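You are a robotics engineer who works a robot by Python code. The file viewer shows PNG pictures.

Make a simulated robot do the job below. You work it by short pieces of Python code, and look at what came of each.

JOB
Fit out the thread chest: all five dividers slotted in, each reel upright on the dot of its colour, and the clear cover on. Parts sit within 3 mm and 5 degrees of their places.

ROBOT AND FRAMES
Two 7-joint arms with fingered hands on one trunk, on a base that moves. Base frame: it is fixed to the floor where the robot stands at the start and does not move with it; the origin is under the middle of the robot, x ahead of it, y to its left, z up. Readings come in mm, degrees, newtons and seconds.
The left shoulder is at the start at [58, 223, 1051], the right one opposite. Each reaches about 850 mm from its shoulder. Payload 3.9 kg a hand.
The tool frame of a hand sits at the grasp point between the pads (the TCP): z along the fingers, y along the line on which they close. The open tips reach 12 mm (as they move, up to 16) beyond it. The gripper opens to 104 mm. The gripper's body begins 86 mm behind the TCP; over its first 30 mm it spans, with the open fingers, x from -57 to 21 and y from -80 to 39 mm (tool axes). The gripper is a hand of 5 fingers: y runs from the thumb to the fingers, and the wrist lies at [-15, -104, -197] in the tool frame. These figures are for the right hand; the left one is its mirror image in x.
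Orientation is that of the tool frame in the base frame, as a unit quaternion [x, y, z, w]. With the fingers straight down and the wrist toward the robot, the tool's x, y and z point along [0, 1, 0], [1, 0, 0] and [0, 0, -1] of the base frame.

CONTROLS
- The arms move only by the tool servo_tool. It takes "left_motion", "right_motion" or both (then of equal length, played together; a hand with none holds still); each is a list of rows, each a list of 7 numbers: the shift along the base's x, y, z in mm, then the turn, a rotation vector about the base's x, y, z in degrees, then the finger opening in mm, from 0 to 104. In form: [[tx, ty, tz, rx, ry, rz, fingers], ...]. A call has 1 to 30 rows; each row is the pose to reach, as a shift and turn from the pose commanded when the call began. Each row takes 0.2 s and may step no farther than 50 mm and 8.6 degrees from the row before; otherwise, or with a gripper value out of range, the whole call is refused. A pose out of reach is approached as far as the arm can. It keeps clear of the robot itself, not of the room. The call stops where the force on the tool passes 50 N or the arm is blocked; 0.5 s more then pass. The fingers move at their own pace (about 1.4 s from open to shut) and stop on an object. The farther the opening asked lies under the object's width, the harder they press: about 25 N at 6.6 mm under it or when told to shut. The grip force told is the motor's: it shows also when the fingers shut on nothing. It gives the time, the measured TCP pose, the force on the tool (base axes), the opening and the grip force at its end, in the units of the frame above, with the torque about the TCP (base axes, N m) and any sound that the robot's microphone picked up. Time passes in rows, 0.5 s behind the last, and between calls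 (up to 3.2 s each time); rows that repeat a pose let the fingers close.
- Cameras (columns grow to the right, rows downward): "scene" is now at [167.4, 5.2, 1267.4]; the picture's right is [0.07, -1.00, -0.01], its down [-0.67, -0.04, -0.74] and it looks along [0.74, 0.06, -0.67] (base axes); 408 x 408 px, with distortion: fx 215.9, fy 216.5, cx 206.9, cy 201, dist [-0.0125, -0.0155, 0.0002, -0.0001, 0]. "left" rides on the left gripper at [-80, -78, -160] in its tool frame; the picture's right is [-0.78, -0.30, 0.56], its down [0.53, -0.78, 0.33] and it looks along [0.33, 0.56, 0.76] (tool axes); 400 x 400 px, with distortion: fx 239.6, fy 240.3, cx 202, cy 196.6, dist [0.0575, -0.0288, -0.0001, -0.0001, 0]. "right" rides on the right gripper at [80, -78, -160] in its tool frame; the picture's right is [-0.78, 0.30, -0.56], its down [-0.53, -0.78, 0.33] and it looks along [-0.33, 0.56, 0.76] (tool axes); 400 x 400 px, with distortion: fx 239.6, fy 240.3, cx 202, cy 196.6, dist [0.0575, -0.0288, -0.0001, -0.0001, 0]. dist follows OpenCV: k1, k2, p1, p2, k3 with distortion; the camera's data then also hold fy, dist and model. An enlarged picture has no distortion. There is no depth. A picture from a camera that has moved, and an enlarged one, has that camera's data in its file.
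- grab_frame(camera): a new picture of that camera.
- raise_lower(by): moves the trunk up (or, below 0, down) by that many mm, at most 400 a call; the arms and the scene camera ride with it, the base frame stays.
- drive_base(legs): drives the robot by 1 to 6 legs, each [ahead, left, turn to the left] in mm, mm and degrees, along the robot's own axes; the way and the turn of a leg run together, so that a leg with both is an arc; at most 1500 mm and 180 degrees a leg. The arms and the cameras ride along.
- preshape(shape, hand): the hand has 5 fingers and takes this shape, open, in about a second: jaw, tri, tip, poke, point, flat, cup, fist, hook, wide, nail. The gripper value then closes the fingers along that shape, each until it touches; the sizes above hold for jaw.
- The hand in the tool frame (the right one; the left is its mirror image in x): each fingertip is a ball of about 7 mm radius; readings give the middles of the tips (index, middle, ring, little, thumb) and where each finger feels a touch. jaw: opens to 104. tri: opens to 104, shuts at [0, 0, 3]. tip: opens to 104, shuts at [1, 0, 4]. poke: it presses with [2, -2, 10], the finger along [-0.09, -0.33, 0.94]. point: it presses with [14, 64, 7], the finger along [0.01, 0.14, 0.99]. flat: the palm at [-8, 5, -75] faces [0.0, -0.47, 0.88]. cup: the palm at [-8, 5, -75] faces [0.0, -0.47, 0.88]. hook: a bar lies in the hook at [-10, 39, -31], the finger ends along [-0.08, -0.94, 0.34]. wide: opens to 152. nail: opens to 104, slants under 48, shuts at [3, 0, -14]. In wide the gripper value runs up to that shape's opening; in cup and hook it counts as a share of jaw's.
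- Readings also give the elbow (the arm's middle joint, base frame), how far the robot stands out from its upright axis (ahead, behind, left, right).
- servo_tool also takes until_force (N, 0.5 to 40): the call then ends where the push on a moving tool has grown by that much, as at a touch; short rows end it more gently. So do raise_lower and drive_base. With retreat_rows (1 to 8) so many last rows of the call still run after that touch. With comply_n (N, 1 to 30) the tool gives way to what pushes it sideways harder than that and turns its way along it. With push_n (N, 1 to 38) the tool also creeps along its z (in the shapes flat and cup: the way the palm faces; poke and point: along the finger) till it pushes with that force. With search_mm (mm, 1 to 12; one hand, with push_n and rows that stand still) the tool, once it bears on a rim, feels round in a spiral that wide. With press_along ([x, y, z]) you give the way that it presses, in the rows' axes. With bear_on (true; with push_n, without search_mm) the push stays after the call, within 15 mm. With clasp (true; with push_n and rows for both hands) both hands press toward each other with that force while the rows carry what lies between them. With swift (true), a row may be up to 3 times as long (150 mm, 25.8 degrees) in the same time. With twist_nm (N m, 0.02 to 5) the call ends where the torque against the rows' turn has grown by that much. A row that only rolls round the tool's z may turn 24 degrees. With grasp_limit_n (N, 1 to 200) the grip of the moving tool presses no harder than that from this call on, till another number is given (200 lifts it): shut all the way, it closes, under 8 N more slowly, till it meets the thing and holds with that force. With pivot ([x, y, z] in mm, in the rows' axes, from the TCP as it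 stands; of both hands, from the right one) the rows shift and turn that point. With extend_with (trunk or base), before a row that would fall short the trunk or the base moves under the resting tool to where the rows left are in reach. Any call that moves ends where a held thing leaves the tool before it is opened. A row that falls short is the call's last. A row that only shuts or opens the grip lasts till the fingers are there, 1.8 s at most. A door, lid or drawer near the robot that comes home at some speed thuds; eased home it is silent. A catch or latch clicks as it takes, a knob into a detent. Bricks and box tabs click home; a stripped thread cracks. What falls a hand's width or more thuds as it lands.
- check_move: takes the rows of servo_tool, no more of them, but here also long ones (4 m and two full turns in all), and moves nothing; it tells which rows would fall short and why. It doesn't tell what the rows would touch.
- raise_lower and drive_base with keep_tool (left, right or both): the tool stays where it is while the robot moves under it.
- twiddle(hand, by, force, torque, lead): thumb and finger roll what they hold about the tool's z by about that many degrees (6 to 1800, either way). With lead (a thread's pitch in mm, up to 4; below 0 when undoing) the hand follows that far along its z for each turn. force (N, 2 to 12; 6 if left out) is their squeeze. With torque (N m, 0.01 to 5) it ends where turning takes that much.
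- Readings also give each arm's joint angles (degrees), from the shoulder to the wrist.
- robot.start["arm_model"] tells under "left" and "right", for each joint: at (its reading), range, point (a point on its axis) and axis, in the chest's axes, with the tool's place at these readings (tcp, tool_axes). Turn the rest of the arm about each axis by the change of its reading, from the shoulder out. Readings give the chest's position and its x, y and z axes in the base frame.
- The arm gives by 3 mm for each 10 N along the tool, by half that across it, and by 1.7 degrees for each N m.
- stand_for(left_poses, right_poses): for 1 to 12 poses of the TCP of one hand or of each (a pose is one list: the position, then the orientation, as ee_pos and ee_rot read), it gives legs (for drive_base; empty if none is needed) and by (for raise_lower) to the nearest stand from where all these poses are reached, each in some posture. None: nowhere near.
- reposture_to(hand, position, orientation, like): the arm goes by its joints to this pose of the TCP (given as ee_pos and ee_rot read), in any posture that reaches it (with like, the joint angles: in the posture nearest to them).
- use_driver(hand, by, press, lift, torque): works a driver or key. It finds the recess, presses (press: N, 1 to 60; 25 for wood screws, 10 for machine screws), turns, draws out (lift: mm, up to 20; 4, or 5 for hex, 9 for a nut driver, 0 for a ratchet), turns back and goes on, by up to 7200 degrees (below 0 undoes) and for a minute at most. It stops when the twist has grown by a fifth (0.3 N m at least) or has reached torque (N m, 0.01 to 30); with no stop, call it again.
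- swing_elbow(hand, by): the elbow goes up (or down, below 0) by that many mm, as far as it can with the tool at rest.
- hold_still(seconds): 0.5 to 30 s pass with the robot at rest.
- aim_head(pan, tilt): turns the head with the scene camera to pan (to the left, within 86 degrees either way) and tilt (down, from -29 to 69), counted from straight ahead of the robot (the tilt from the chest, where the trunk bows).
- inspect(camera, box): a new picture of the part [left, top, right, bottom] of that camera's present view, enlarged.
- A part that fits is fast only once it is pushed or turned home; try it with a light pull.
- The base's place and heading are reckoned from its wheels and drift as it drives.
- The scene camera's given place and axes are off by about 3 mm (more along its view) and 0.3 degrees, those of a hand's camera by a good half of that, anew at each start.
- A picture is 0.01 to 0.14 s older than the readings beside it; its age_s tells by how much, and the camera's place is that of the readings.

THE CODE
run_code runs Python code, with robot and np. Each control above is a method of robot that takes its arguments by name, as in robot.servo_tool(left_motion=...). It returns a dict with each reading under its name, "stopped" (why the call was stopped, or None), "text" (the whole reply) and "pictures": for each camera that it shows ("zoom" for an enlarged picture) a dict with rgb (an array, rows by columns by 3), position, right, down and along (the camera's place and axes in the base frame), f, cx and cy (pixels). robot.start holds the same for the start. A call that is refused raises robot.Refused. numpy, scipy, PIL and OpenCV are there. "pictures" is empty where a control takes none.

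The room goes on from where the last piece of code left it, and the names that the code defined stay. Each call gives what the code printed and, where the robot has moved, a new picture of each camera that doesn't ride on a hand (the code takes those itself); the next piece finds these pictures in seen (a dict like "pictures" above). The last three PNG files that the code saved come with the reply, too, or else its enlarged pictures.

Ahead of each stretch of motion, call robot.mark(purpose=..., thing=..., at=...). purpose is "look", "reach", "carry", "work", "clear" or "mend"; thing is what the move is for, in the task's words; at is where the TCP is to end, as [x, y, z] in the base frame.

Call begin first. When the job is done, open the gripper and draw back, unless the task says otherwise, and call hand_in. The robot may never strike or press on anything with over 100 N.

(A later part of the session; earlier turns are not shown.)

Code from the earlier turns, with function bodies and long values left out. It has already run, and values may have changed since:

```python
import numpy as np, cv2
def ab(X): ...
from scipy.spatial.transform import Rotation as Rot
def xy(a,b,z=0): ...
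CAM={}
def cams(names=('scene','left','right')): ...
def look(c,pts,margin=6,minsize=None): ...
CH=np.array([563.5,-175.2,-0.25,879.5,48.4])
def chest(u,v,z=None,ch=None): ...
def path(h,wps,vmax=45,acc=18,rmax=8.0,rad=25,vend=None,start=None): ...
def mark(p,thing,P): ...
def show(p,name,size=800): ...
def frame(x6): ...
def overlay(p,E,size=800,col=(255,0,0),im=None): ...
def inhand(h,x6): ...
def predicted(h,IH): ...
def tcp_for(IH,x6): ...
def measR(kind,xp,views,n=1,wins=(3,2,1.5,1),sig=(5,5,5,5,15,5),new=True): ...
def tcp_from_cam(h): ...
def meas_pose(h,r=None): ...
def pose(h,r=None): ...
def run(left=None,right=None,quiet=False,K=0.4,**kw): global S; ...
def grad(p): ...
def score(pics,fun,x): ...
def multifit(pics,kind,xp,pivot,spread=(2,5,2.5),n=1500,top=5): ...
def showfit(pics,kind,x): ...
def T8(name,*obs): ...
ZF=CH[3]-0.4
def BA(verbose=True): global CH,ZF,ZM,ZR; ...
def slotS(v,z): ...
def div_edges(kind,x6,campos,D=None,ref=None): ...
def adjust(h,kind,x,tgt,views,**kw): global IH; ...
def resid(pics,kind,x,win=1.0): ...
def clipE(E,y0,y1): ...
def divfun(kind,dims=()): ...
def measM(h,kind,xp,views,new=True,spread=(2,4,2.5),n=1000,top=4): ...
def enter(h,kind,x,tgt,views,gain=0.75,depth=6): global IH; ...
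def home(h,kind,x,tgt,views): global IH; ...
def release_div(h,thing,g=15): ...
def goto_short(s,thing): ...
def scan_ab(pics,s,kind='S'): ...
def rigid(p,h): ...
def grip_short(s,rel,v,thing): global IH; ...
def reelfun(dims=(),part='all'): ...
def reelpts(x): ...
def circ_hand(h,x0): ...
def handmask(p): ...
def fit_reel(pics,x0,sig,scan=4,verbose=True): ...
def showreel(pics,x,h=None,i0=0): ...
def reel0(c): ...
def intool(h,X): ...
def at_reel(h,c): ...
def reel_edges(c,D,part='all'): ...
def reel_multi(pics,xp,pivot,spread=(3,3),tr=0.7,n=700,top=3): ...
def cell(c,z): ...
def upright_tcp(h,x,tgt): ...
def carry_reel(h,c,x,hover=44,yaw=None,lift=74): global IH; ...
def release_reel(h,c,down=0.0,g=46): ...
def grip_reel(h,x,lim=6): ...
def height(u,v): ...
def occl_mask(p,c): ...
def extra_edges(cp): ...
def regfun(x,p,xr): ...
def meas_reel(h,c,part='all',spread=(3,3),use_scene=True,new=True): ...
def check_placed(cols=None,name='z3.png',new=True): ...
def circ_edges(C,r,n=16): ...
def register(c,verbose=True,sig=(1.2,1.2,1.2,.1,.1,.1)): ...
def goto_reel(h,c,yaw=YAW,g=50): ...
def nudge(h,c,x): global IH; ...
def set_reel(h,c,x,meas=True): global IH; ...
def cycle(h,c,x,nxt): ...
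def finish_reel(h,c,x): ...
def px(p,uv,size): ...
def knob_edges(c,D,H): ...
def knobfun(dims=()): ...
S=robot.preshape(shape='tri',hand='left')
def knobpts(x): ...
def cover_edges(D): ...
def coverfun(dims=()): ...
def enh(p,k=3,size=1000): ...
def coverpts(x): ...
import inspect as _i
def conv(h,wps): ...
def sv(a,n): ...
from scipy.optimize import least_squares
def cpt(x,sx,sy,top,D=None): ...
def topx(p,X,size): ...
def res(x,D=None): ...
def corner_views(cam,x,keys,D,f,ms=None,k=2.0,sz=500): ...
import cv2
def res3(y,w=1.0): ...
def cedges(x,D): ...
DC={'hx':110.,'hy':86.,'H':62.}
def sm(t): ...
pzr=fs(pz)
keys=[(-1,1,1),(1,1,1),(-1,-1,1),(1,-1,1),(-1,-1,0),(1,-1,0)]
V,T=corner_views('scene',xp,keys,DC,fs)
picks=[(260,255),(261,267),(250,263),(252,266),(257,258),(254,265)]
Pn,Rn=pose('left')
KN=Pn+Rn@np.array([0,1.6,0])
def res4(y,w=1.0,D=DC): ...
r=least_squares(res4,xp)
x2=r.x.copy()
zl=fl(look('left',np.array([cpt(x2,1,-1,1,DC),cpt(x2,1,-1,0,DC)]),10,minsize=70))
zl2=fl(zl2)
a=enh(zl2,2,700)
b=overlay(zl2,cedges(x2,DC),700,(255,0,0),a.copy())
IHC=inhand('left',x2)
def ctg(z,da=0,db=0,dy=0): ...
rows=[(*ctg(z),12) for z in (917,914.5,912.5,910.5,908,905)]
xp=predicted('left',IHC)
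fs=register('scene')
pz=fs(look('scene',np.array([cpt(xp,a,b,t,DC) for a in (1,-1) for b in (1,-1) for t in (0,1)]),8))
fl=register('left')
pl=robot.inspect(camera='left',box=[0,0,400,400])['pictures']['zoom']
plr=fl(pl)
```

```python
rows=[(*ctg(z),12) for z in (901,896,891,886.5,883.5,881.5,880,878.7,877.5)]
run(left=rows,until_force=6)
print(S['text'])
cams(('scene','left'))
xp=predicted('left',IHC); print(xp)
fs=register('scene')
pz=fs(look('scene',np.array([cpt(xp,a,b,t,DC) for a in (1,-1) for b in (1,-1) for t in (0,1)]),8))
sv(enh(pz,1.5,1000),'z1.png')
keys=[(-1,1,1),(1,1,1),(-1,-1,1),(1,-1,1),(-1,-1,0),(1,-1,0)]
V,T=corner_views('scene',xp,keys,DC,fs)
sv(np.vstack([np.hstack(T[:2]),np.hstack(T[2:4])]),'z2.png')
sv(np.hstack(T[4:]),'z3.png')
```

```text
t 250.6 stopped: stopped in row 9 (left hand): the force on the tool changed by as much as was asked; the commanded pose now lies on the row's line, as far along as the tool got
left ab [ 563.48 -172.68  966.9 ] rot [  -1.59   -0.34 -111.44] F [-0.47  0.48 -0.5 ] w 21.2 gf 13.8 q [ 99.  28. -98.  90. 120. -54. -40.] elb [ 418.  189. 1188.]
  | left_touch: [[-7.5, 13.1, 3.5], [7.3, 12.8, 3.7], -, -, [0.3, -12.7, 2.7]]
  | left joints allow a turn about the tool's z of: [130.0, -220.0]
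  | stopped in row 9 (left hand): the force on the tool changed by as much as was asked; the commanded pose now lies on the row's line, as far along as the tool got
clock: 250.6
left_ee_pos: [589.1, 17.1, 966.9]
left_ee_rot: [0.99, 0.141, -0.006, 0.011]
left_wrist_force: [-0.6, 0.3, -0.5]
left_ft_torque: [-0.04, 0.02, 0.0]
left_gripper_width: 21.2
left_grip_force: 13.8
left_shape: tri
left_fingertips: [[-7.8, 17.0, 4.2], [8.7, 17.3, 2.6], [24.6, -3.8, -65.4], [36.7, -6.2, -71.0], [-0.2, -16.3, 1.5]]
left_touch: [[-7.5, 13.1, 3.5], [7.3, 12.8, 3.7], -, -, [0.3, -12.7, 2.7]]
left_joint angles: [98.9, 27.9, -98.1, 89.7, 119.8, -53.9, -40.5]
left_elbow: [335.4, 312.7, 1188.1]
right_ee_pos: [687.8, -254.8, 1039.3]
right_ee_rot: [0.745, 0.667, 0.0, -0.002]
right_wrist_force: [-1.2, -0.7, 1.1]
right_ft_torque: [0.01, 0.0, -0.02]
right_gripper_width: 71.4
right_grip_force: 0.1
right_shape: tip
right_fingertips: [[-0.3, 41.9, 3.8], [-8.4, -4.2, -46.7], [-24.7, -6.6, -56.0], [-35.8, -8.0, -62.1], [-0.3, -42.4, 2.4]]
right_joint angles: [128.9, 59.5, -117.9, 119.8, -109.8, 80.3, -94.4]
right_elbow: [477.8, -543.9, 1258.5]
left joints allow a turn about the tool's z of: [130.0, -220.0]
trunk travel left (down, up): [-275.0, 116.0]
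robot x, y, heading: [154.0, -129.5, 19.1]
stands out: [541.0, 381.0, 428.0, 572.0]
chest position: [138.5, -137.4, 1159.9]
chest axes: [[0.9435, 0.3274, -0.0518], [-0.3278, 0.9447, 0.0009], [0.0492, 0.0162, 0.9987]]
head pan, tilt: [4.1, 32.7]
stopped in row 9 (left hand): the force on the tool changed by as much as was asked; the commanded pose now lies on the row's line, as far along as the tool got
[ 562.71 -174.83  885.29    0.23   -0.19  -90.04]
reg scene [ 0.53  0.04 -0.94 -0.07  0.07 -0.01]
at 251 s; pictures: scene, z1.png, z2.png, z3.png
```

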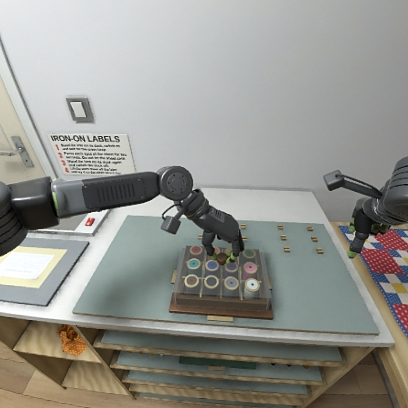

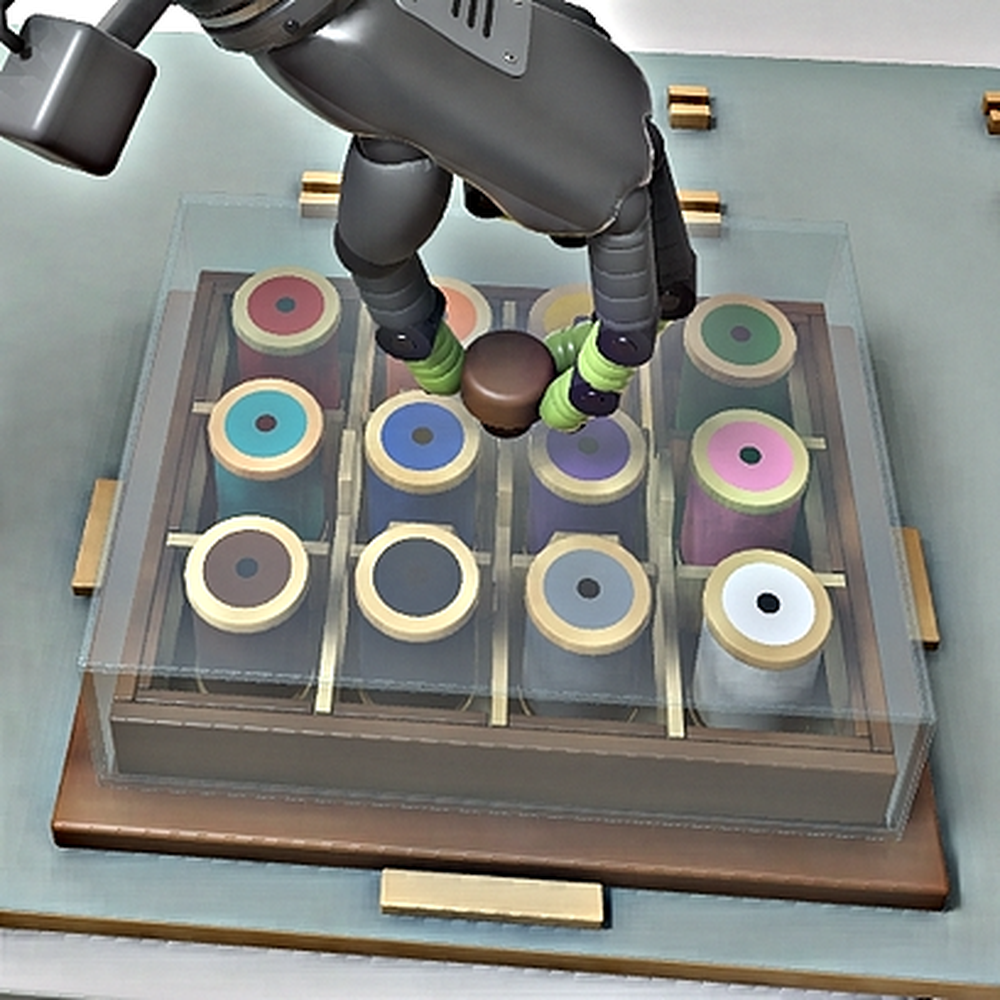

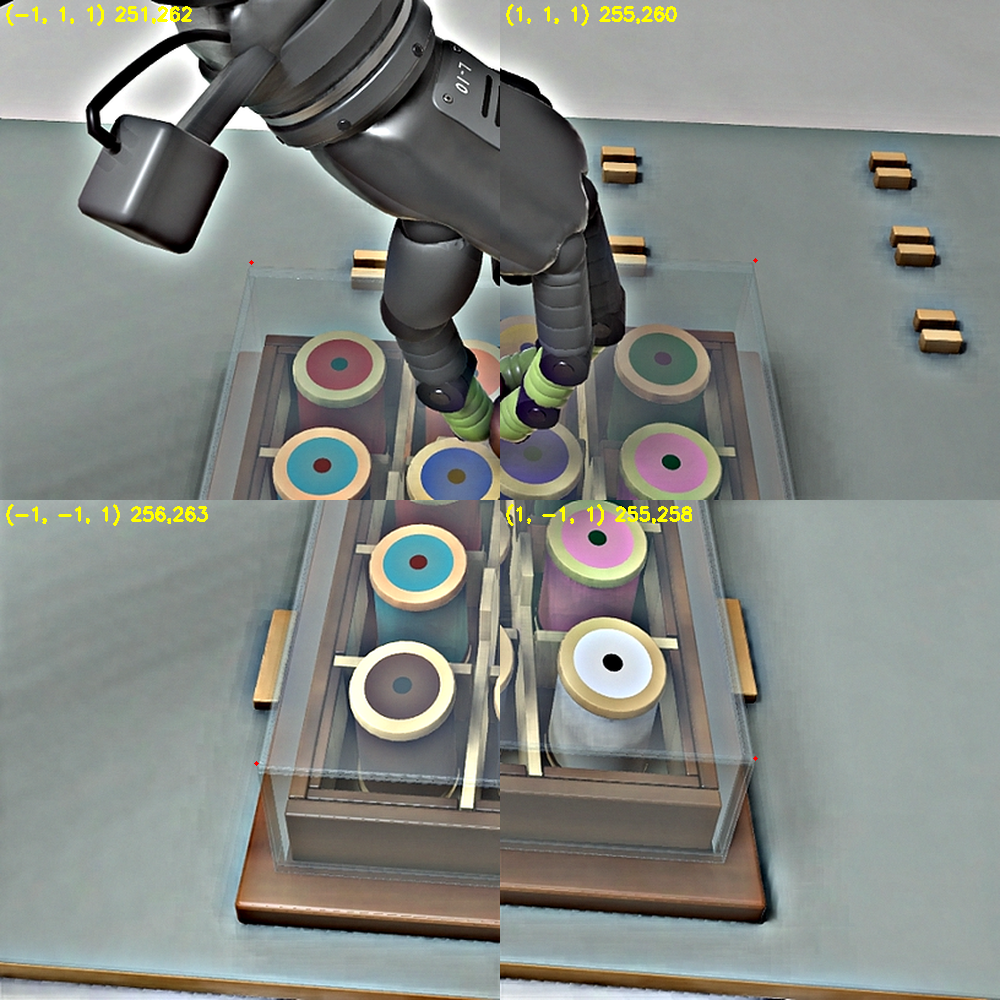

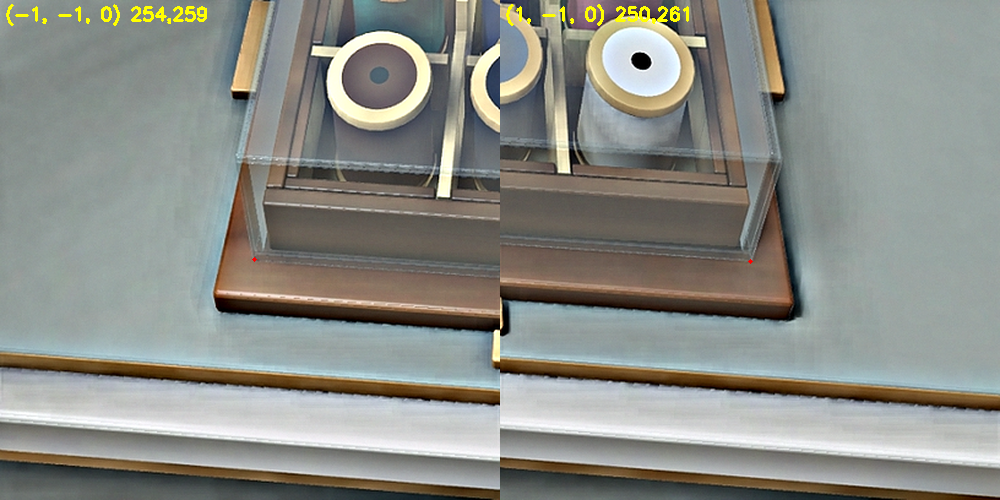

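```python
picks=[(251,264),(253,263),(257,264),(253,261),(255,260),(249,263)]
Pn,Rn=pose('left'); KN=Pn+Rn@np.array([0,1.6,0])
r=least_squares(res4,xp,args=(0.01,)); print(r.x,r.fun); x3=r.x.copy()
for (u,v,view) in ((-82,106,V[4]),(-82,-106,V[5])):
    for z in (881,883.84): print(z,topx(view,chest(u,v,z),500))
tl=[]
for view in V[4:]:
    a=enh(view,1.5,1500)[560:960,560:1060] if view is V[4] else enh(view,1.5,1500)[560:960,440:940]
    E=np.array([(chest(-82,106,ZF),chest(-82,-106,ZF))])
    b=overlay(view,E,1500,(0,255,0),enh(view,1.5,1500).copy())
    b=overlay(view,cedges([CH[0],CH[1],ZF,0,0,CH[2]-90],DC),1500,(255,0,0),b)
    b=b[560:960,560:1060] if view is V[4] else b[560:960,440:940]
    tl.append(np.vstack([a,b]))
sv(np.hstack(tl),'z1.png')
```

```text
[ 563.22 -174.54  883.36    0.3     0.13  -89.93] [ 0.11  0.18  0.59  0.13  0.08  0.36  0.26 -0.28 -0.44 -0.04 -0.52 -0.3
 -0.   -0.01 -0.01]
881 [[270.21 254.73]]
883.84 [[269.45 250.19]]
881 [[234.99 254.13]]
883.84 [[236.31 249.65]]
at 251 s; pictures: z1.png
```

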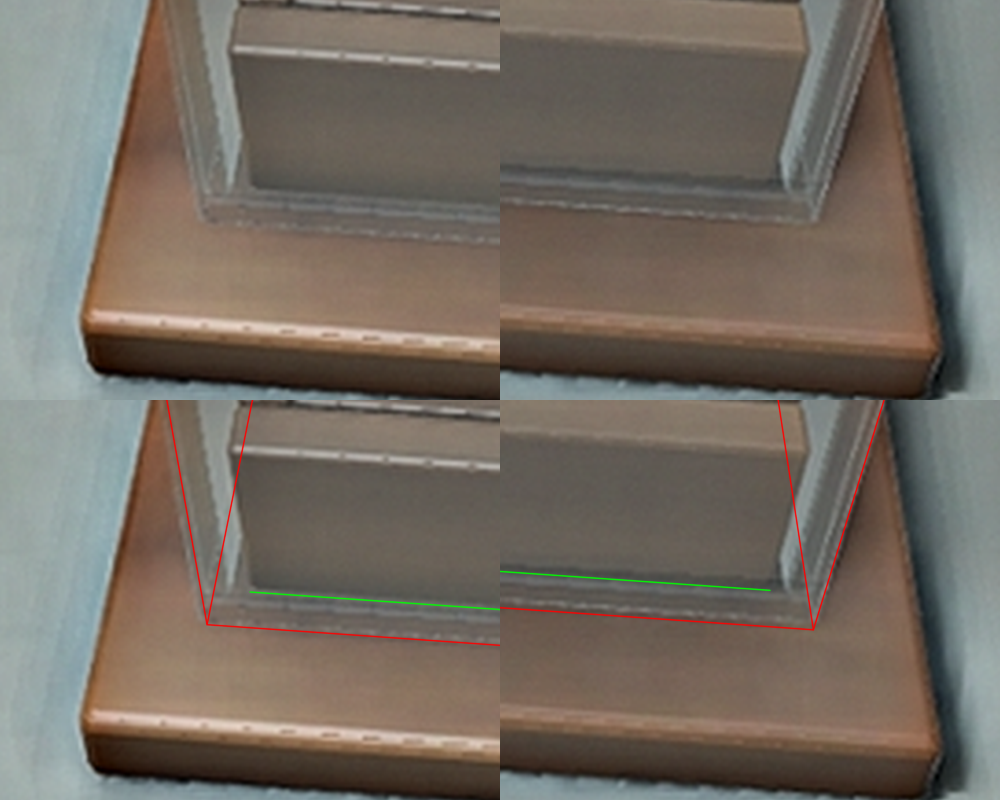

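```python
P0,R0=pose('left')
Pend=xy(535,0,1065)
mark('clear','clear cover',Pend)
run(left=[(P0,R0,48)])
P0,R0=pose('left')
Rend=Rot.from_euler('z',45,degrees=True).as_matrix()@R0
rows=path('left',[(P0+[0,0,55],R0,56),(Pend,Rend,70)],vmax=40,acc=14)
print(len(rows),[ab(r_[0]).round() for r_ in rows])
print(robot.check_move(left_motion=conv('left',rows))['text'])
run(left=rows)
cams(('scene','left'))
fs=register('scene')
xn=np.array([CH[0],CH[1],ZF,0,0,CH[2]-90])
pz=fs(look('scene',np.array([cpt(xn,a,b,t,DC) for a in (1,-1) for b in (1,-1) for t in (0,1)]),10))
sv(cv2.resize(pz['rgb'],(1000,1000),interpolation=cv2.INTER_CUBIC),'z1.png')
sv(overlay(pz,cedges(xn,DC),1000,(255,0,0),enh(pz,1.5,1000).copy()),'z2.png')
```

```text
t 252.3 stopped: None
left ab [ 563.36 -172.74  966.7 ] rot [ -0.    0.  -18.7] F [ 0.09 -0.03  1.1 ] w 48.3 gf 0.1 q [ 99.  28. -98.  90. 120. -54. -40.] elb [ 418.  189. 1188.]
  | left_mean force: [0.21, 0.04, -0.17]
  | right_mean force: [-0.2, 0.02, -0.07]
  | left joints allow a turn about the tool's z of: [130.0, -220.0]
9 [array([ 563., -173.,  980.]), array([ 563., -171., 1008.]), array([ 560., -151., 1027.]), array([ 555., -121., 1035.]), array([ 550.,  -91., 1042.]), array([ 545.,  -61., 1050.]), array([ 540.,  -31., 1057.]), array([ 537.,  -10., 1062.]), array([ 535.,   -0., 1065.])]
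every row is in reach
left fingertips at the last pose, as now bent (base frame): [[530.0, 148.0, 1060.0], [538.0, 165.0, 1060.0], [512.0, 198.0, 1118.0], [517.0, 208.0, 1124.0], [479.0, 187.0, 1059.0]]
t 255.5 stopped: None
left ab [ 535.47   -0.93 1063.2 ] rot [-0.06  0.08 26.43] F [-0.63  0.64 -0.7 ] w 67.4 gf 0.0 q [ 122.   60. -106.  116.  102.  -54.    8.] elb [ 282.  325. 1244.]
  | left joints allow a turn about the tool's z of: [170.0, -180.0]
reg scene [ 0.59 -0.02 -0.87 -0.07  0.07 -0.01]
at 255 s; pictures: scene, z1.png, z2.png
```

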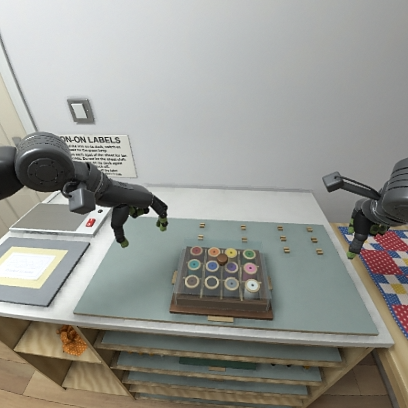

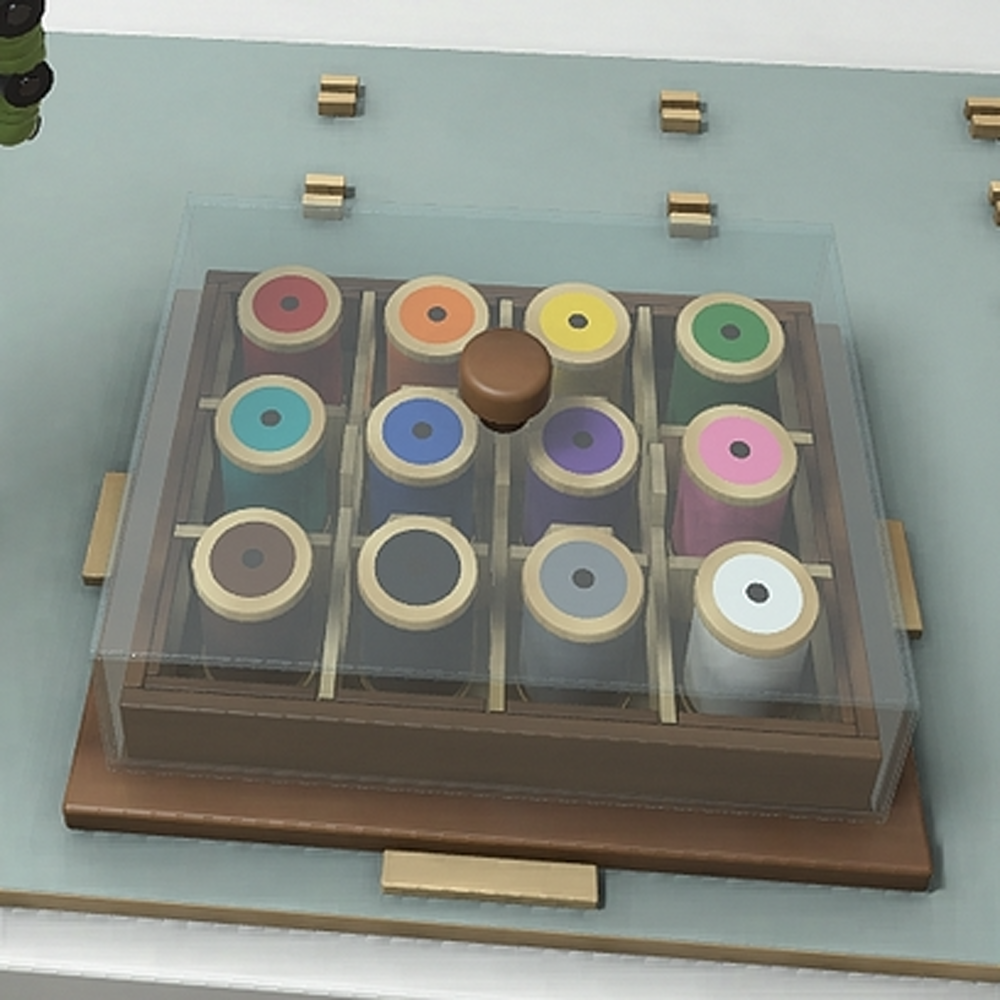

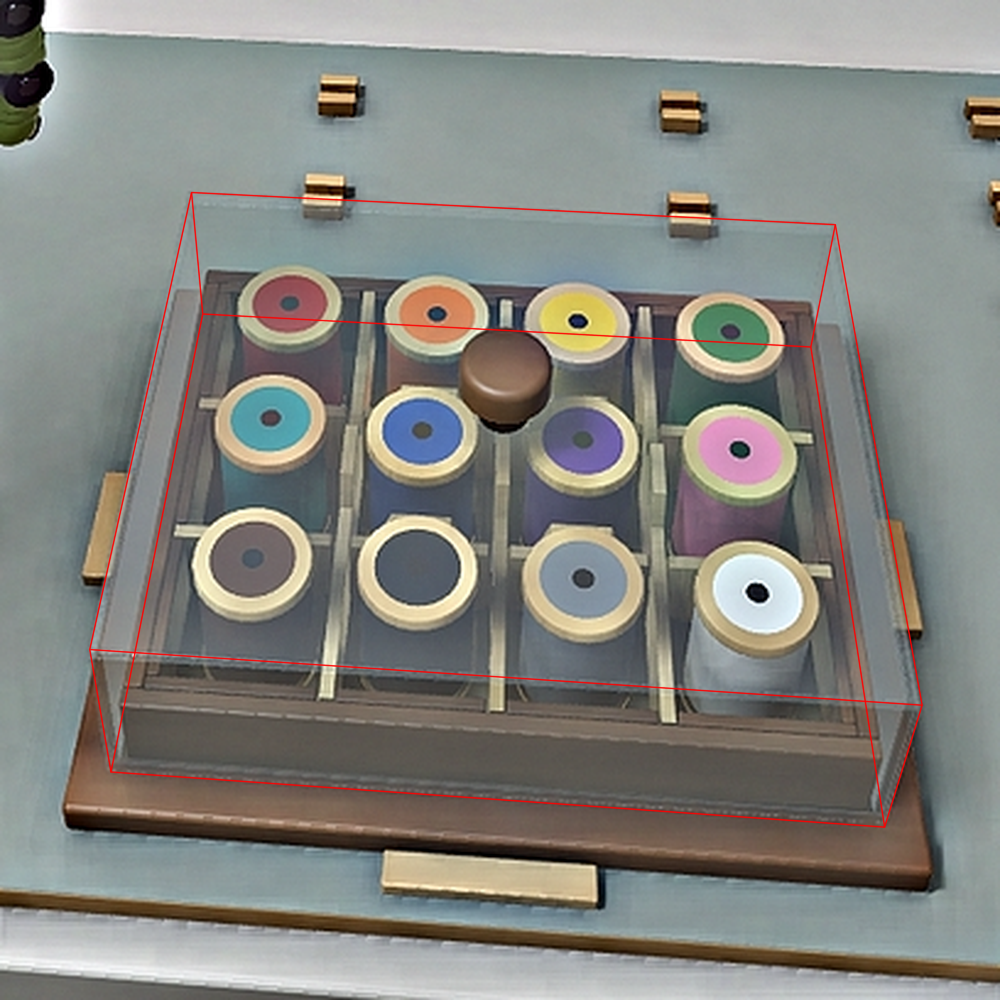

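```python
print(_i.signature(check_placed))
check_placed()
show(CAM['scene'],'z1.png',1000)
st=robot.start['pictures']['scene']; sv(cv2.resize(st['rgb'],(1000,1000),interpolation=cv2.INTER_CUBIC),'z2.png')
```

```text
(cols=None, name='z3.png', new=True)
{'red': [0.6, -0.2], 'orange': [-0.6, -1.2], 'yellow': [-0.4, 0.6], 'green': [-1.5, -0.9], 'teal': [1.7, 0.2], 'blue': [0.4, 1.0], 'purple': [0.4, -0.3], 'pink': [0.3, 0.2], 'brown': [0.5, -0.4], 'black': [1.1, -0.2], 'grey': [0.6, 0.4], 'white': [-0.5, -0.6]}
at 255 s; pictures: z3.png, z1.png, z2.png
```

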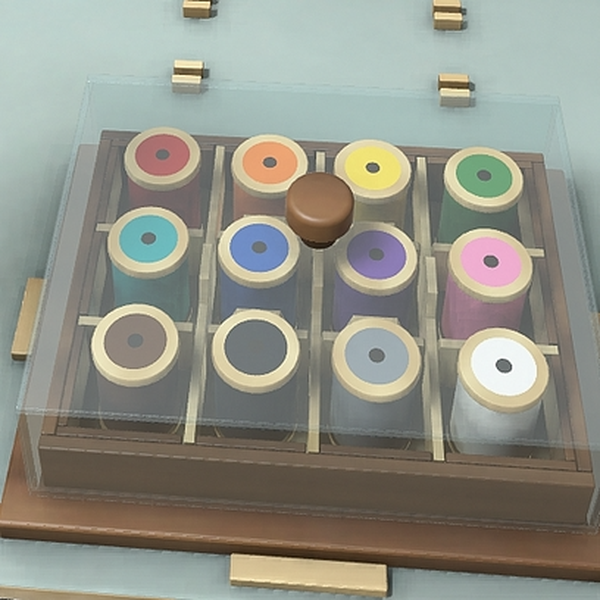

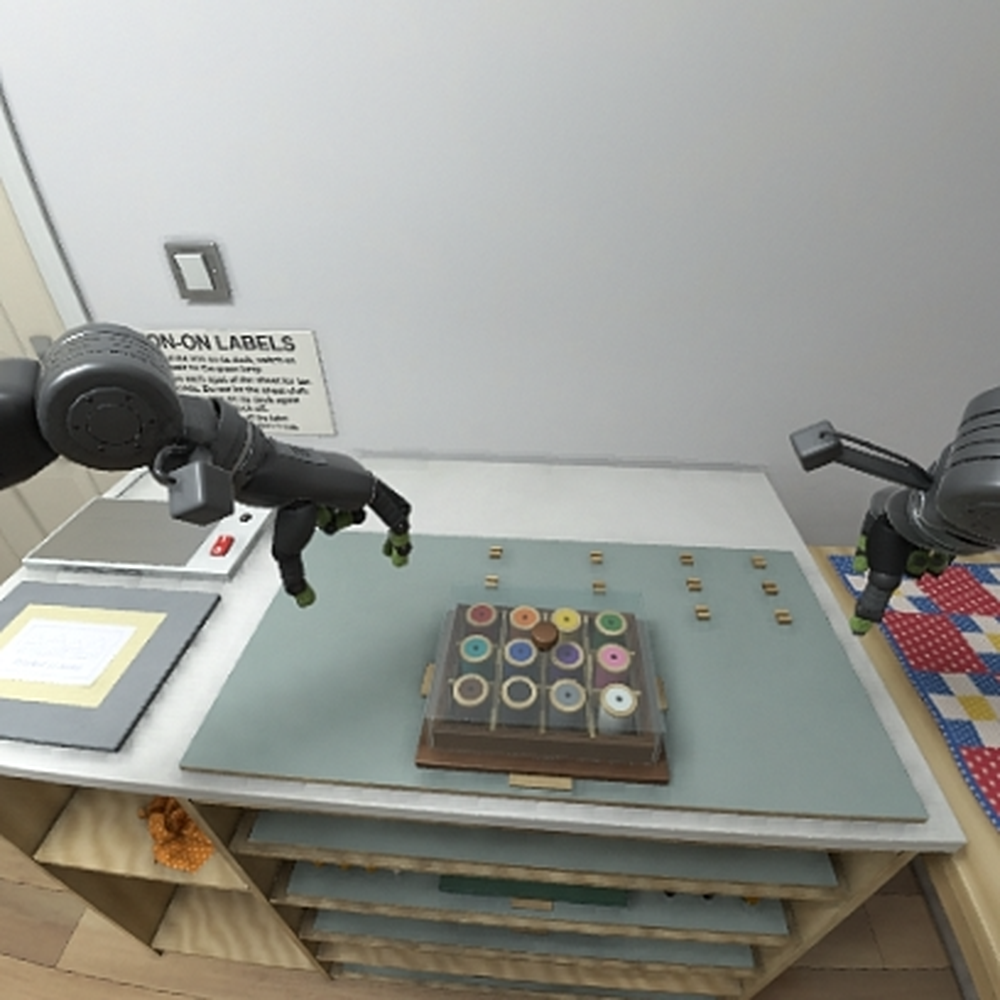

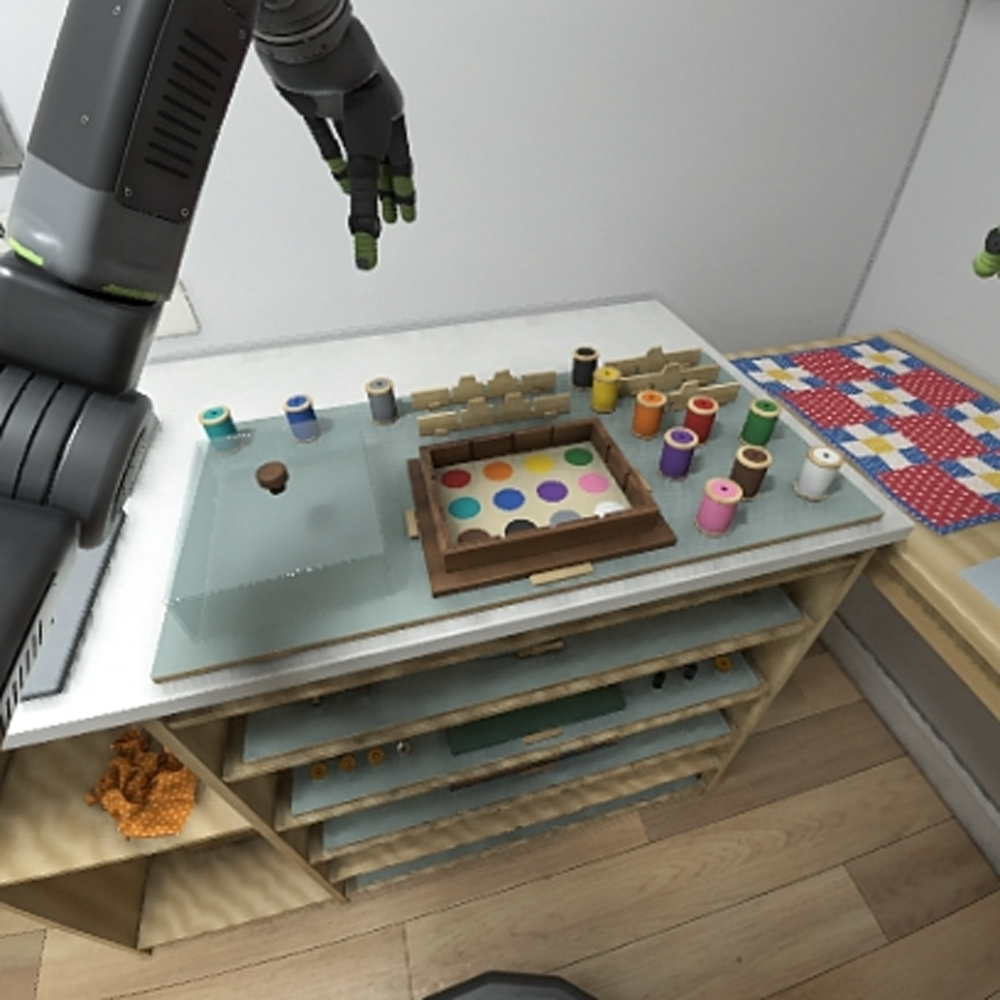

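Request:
hand_in()

```text
Handed in.
```

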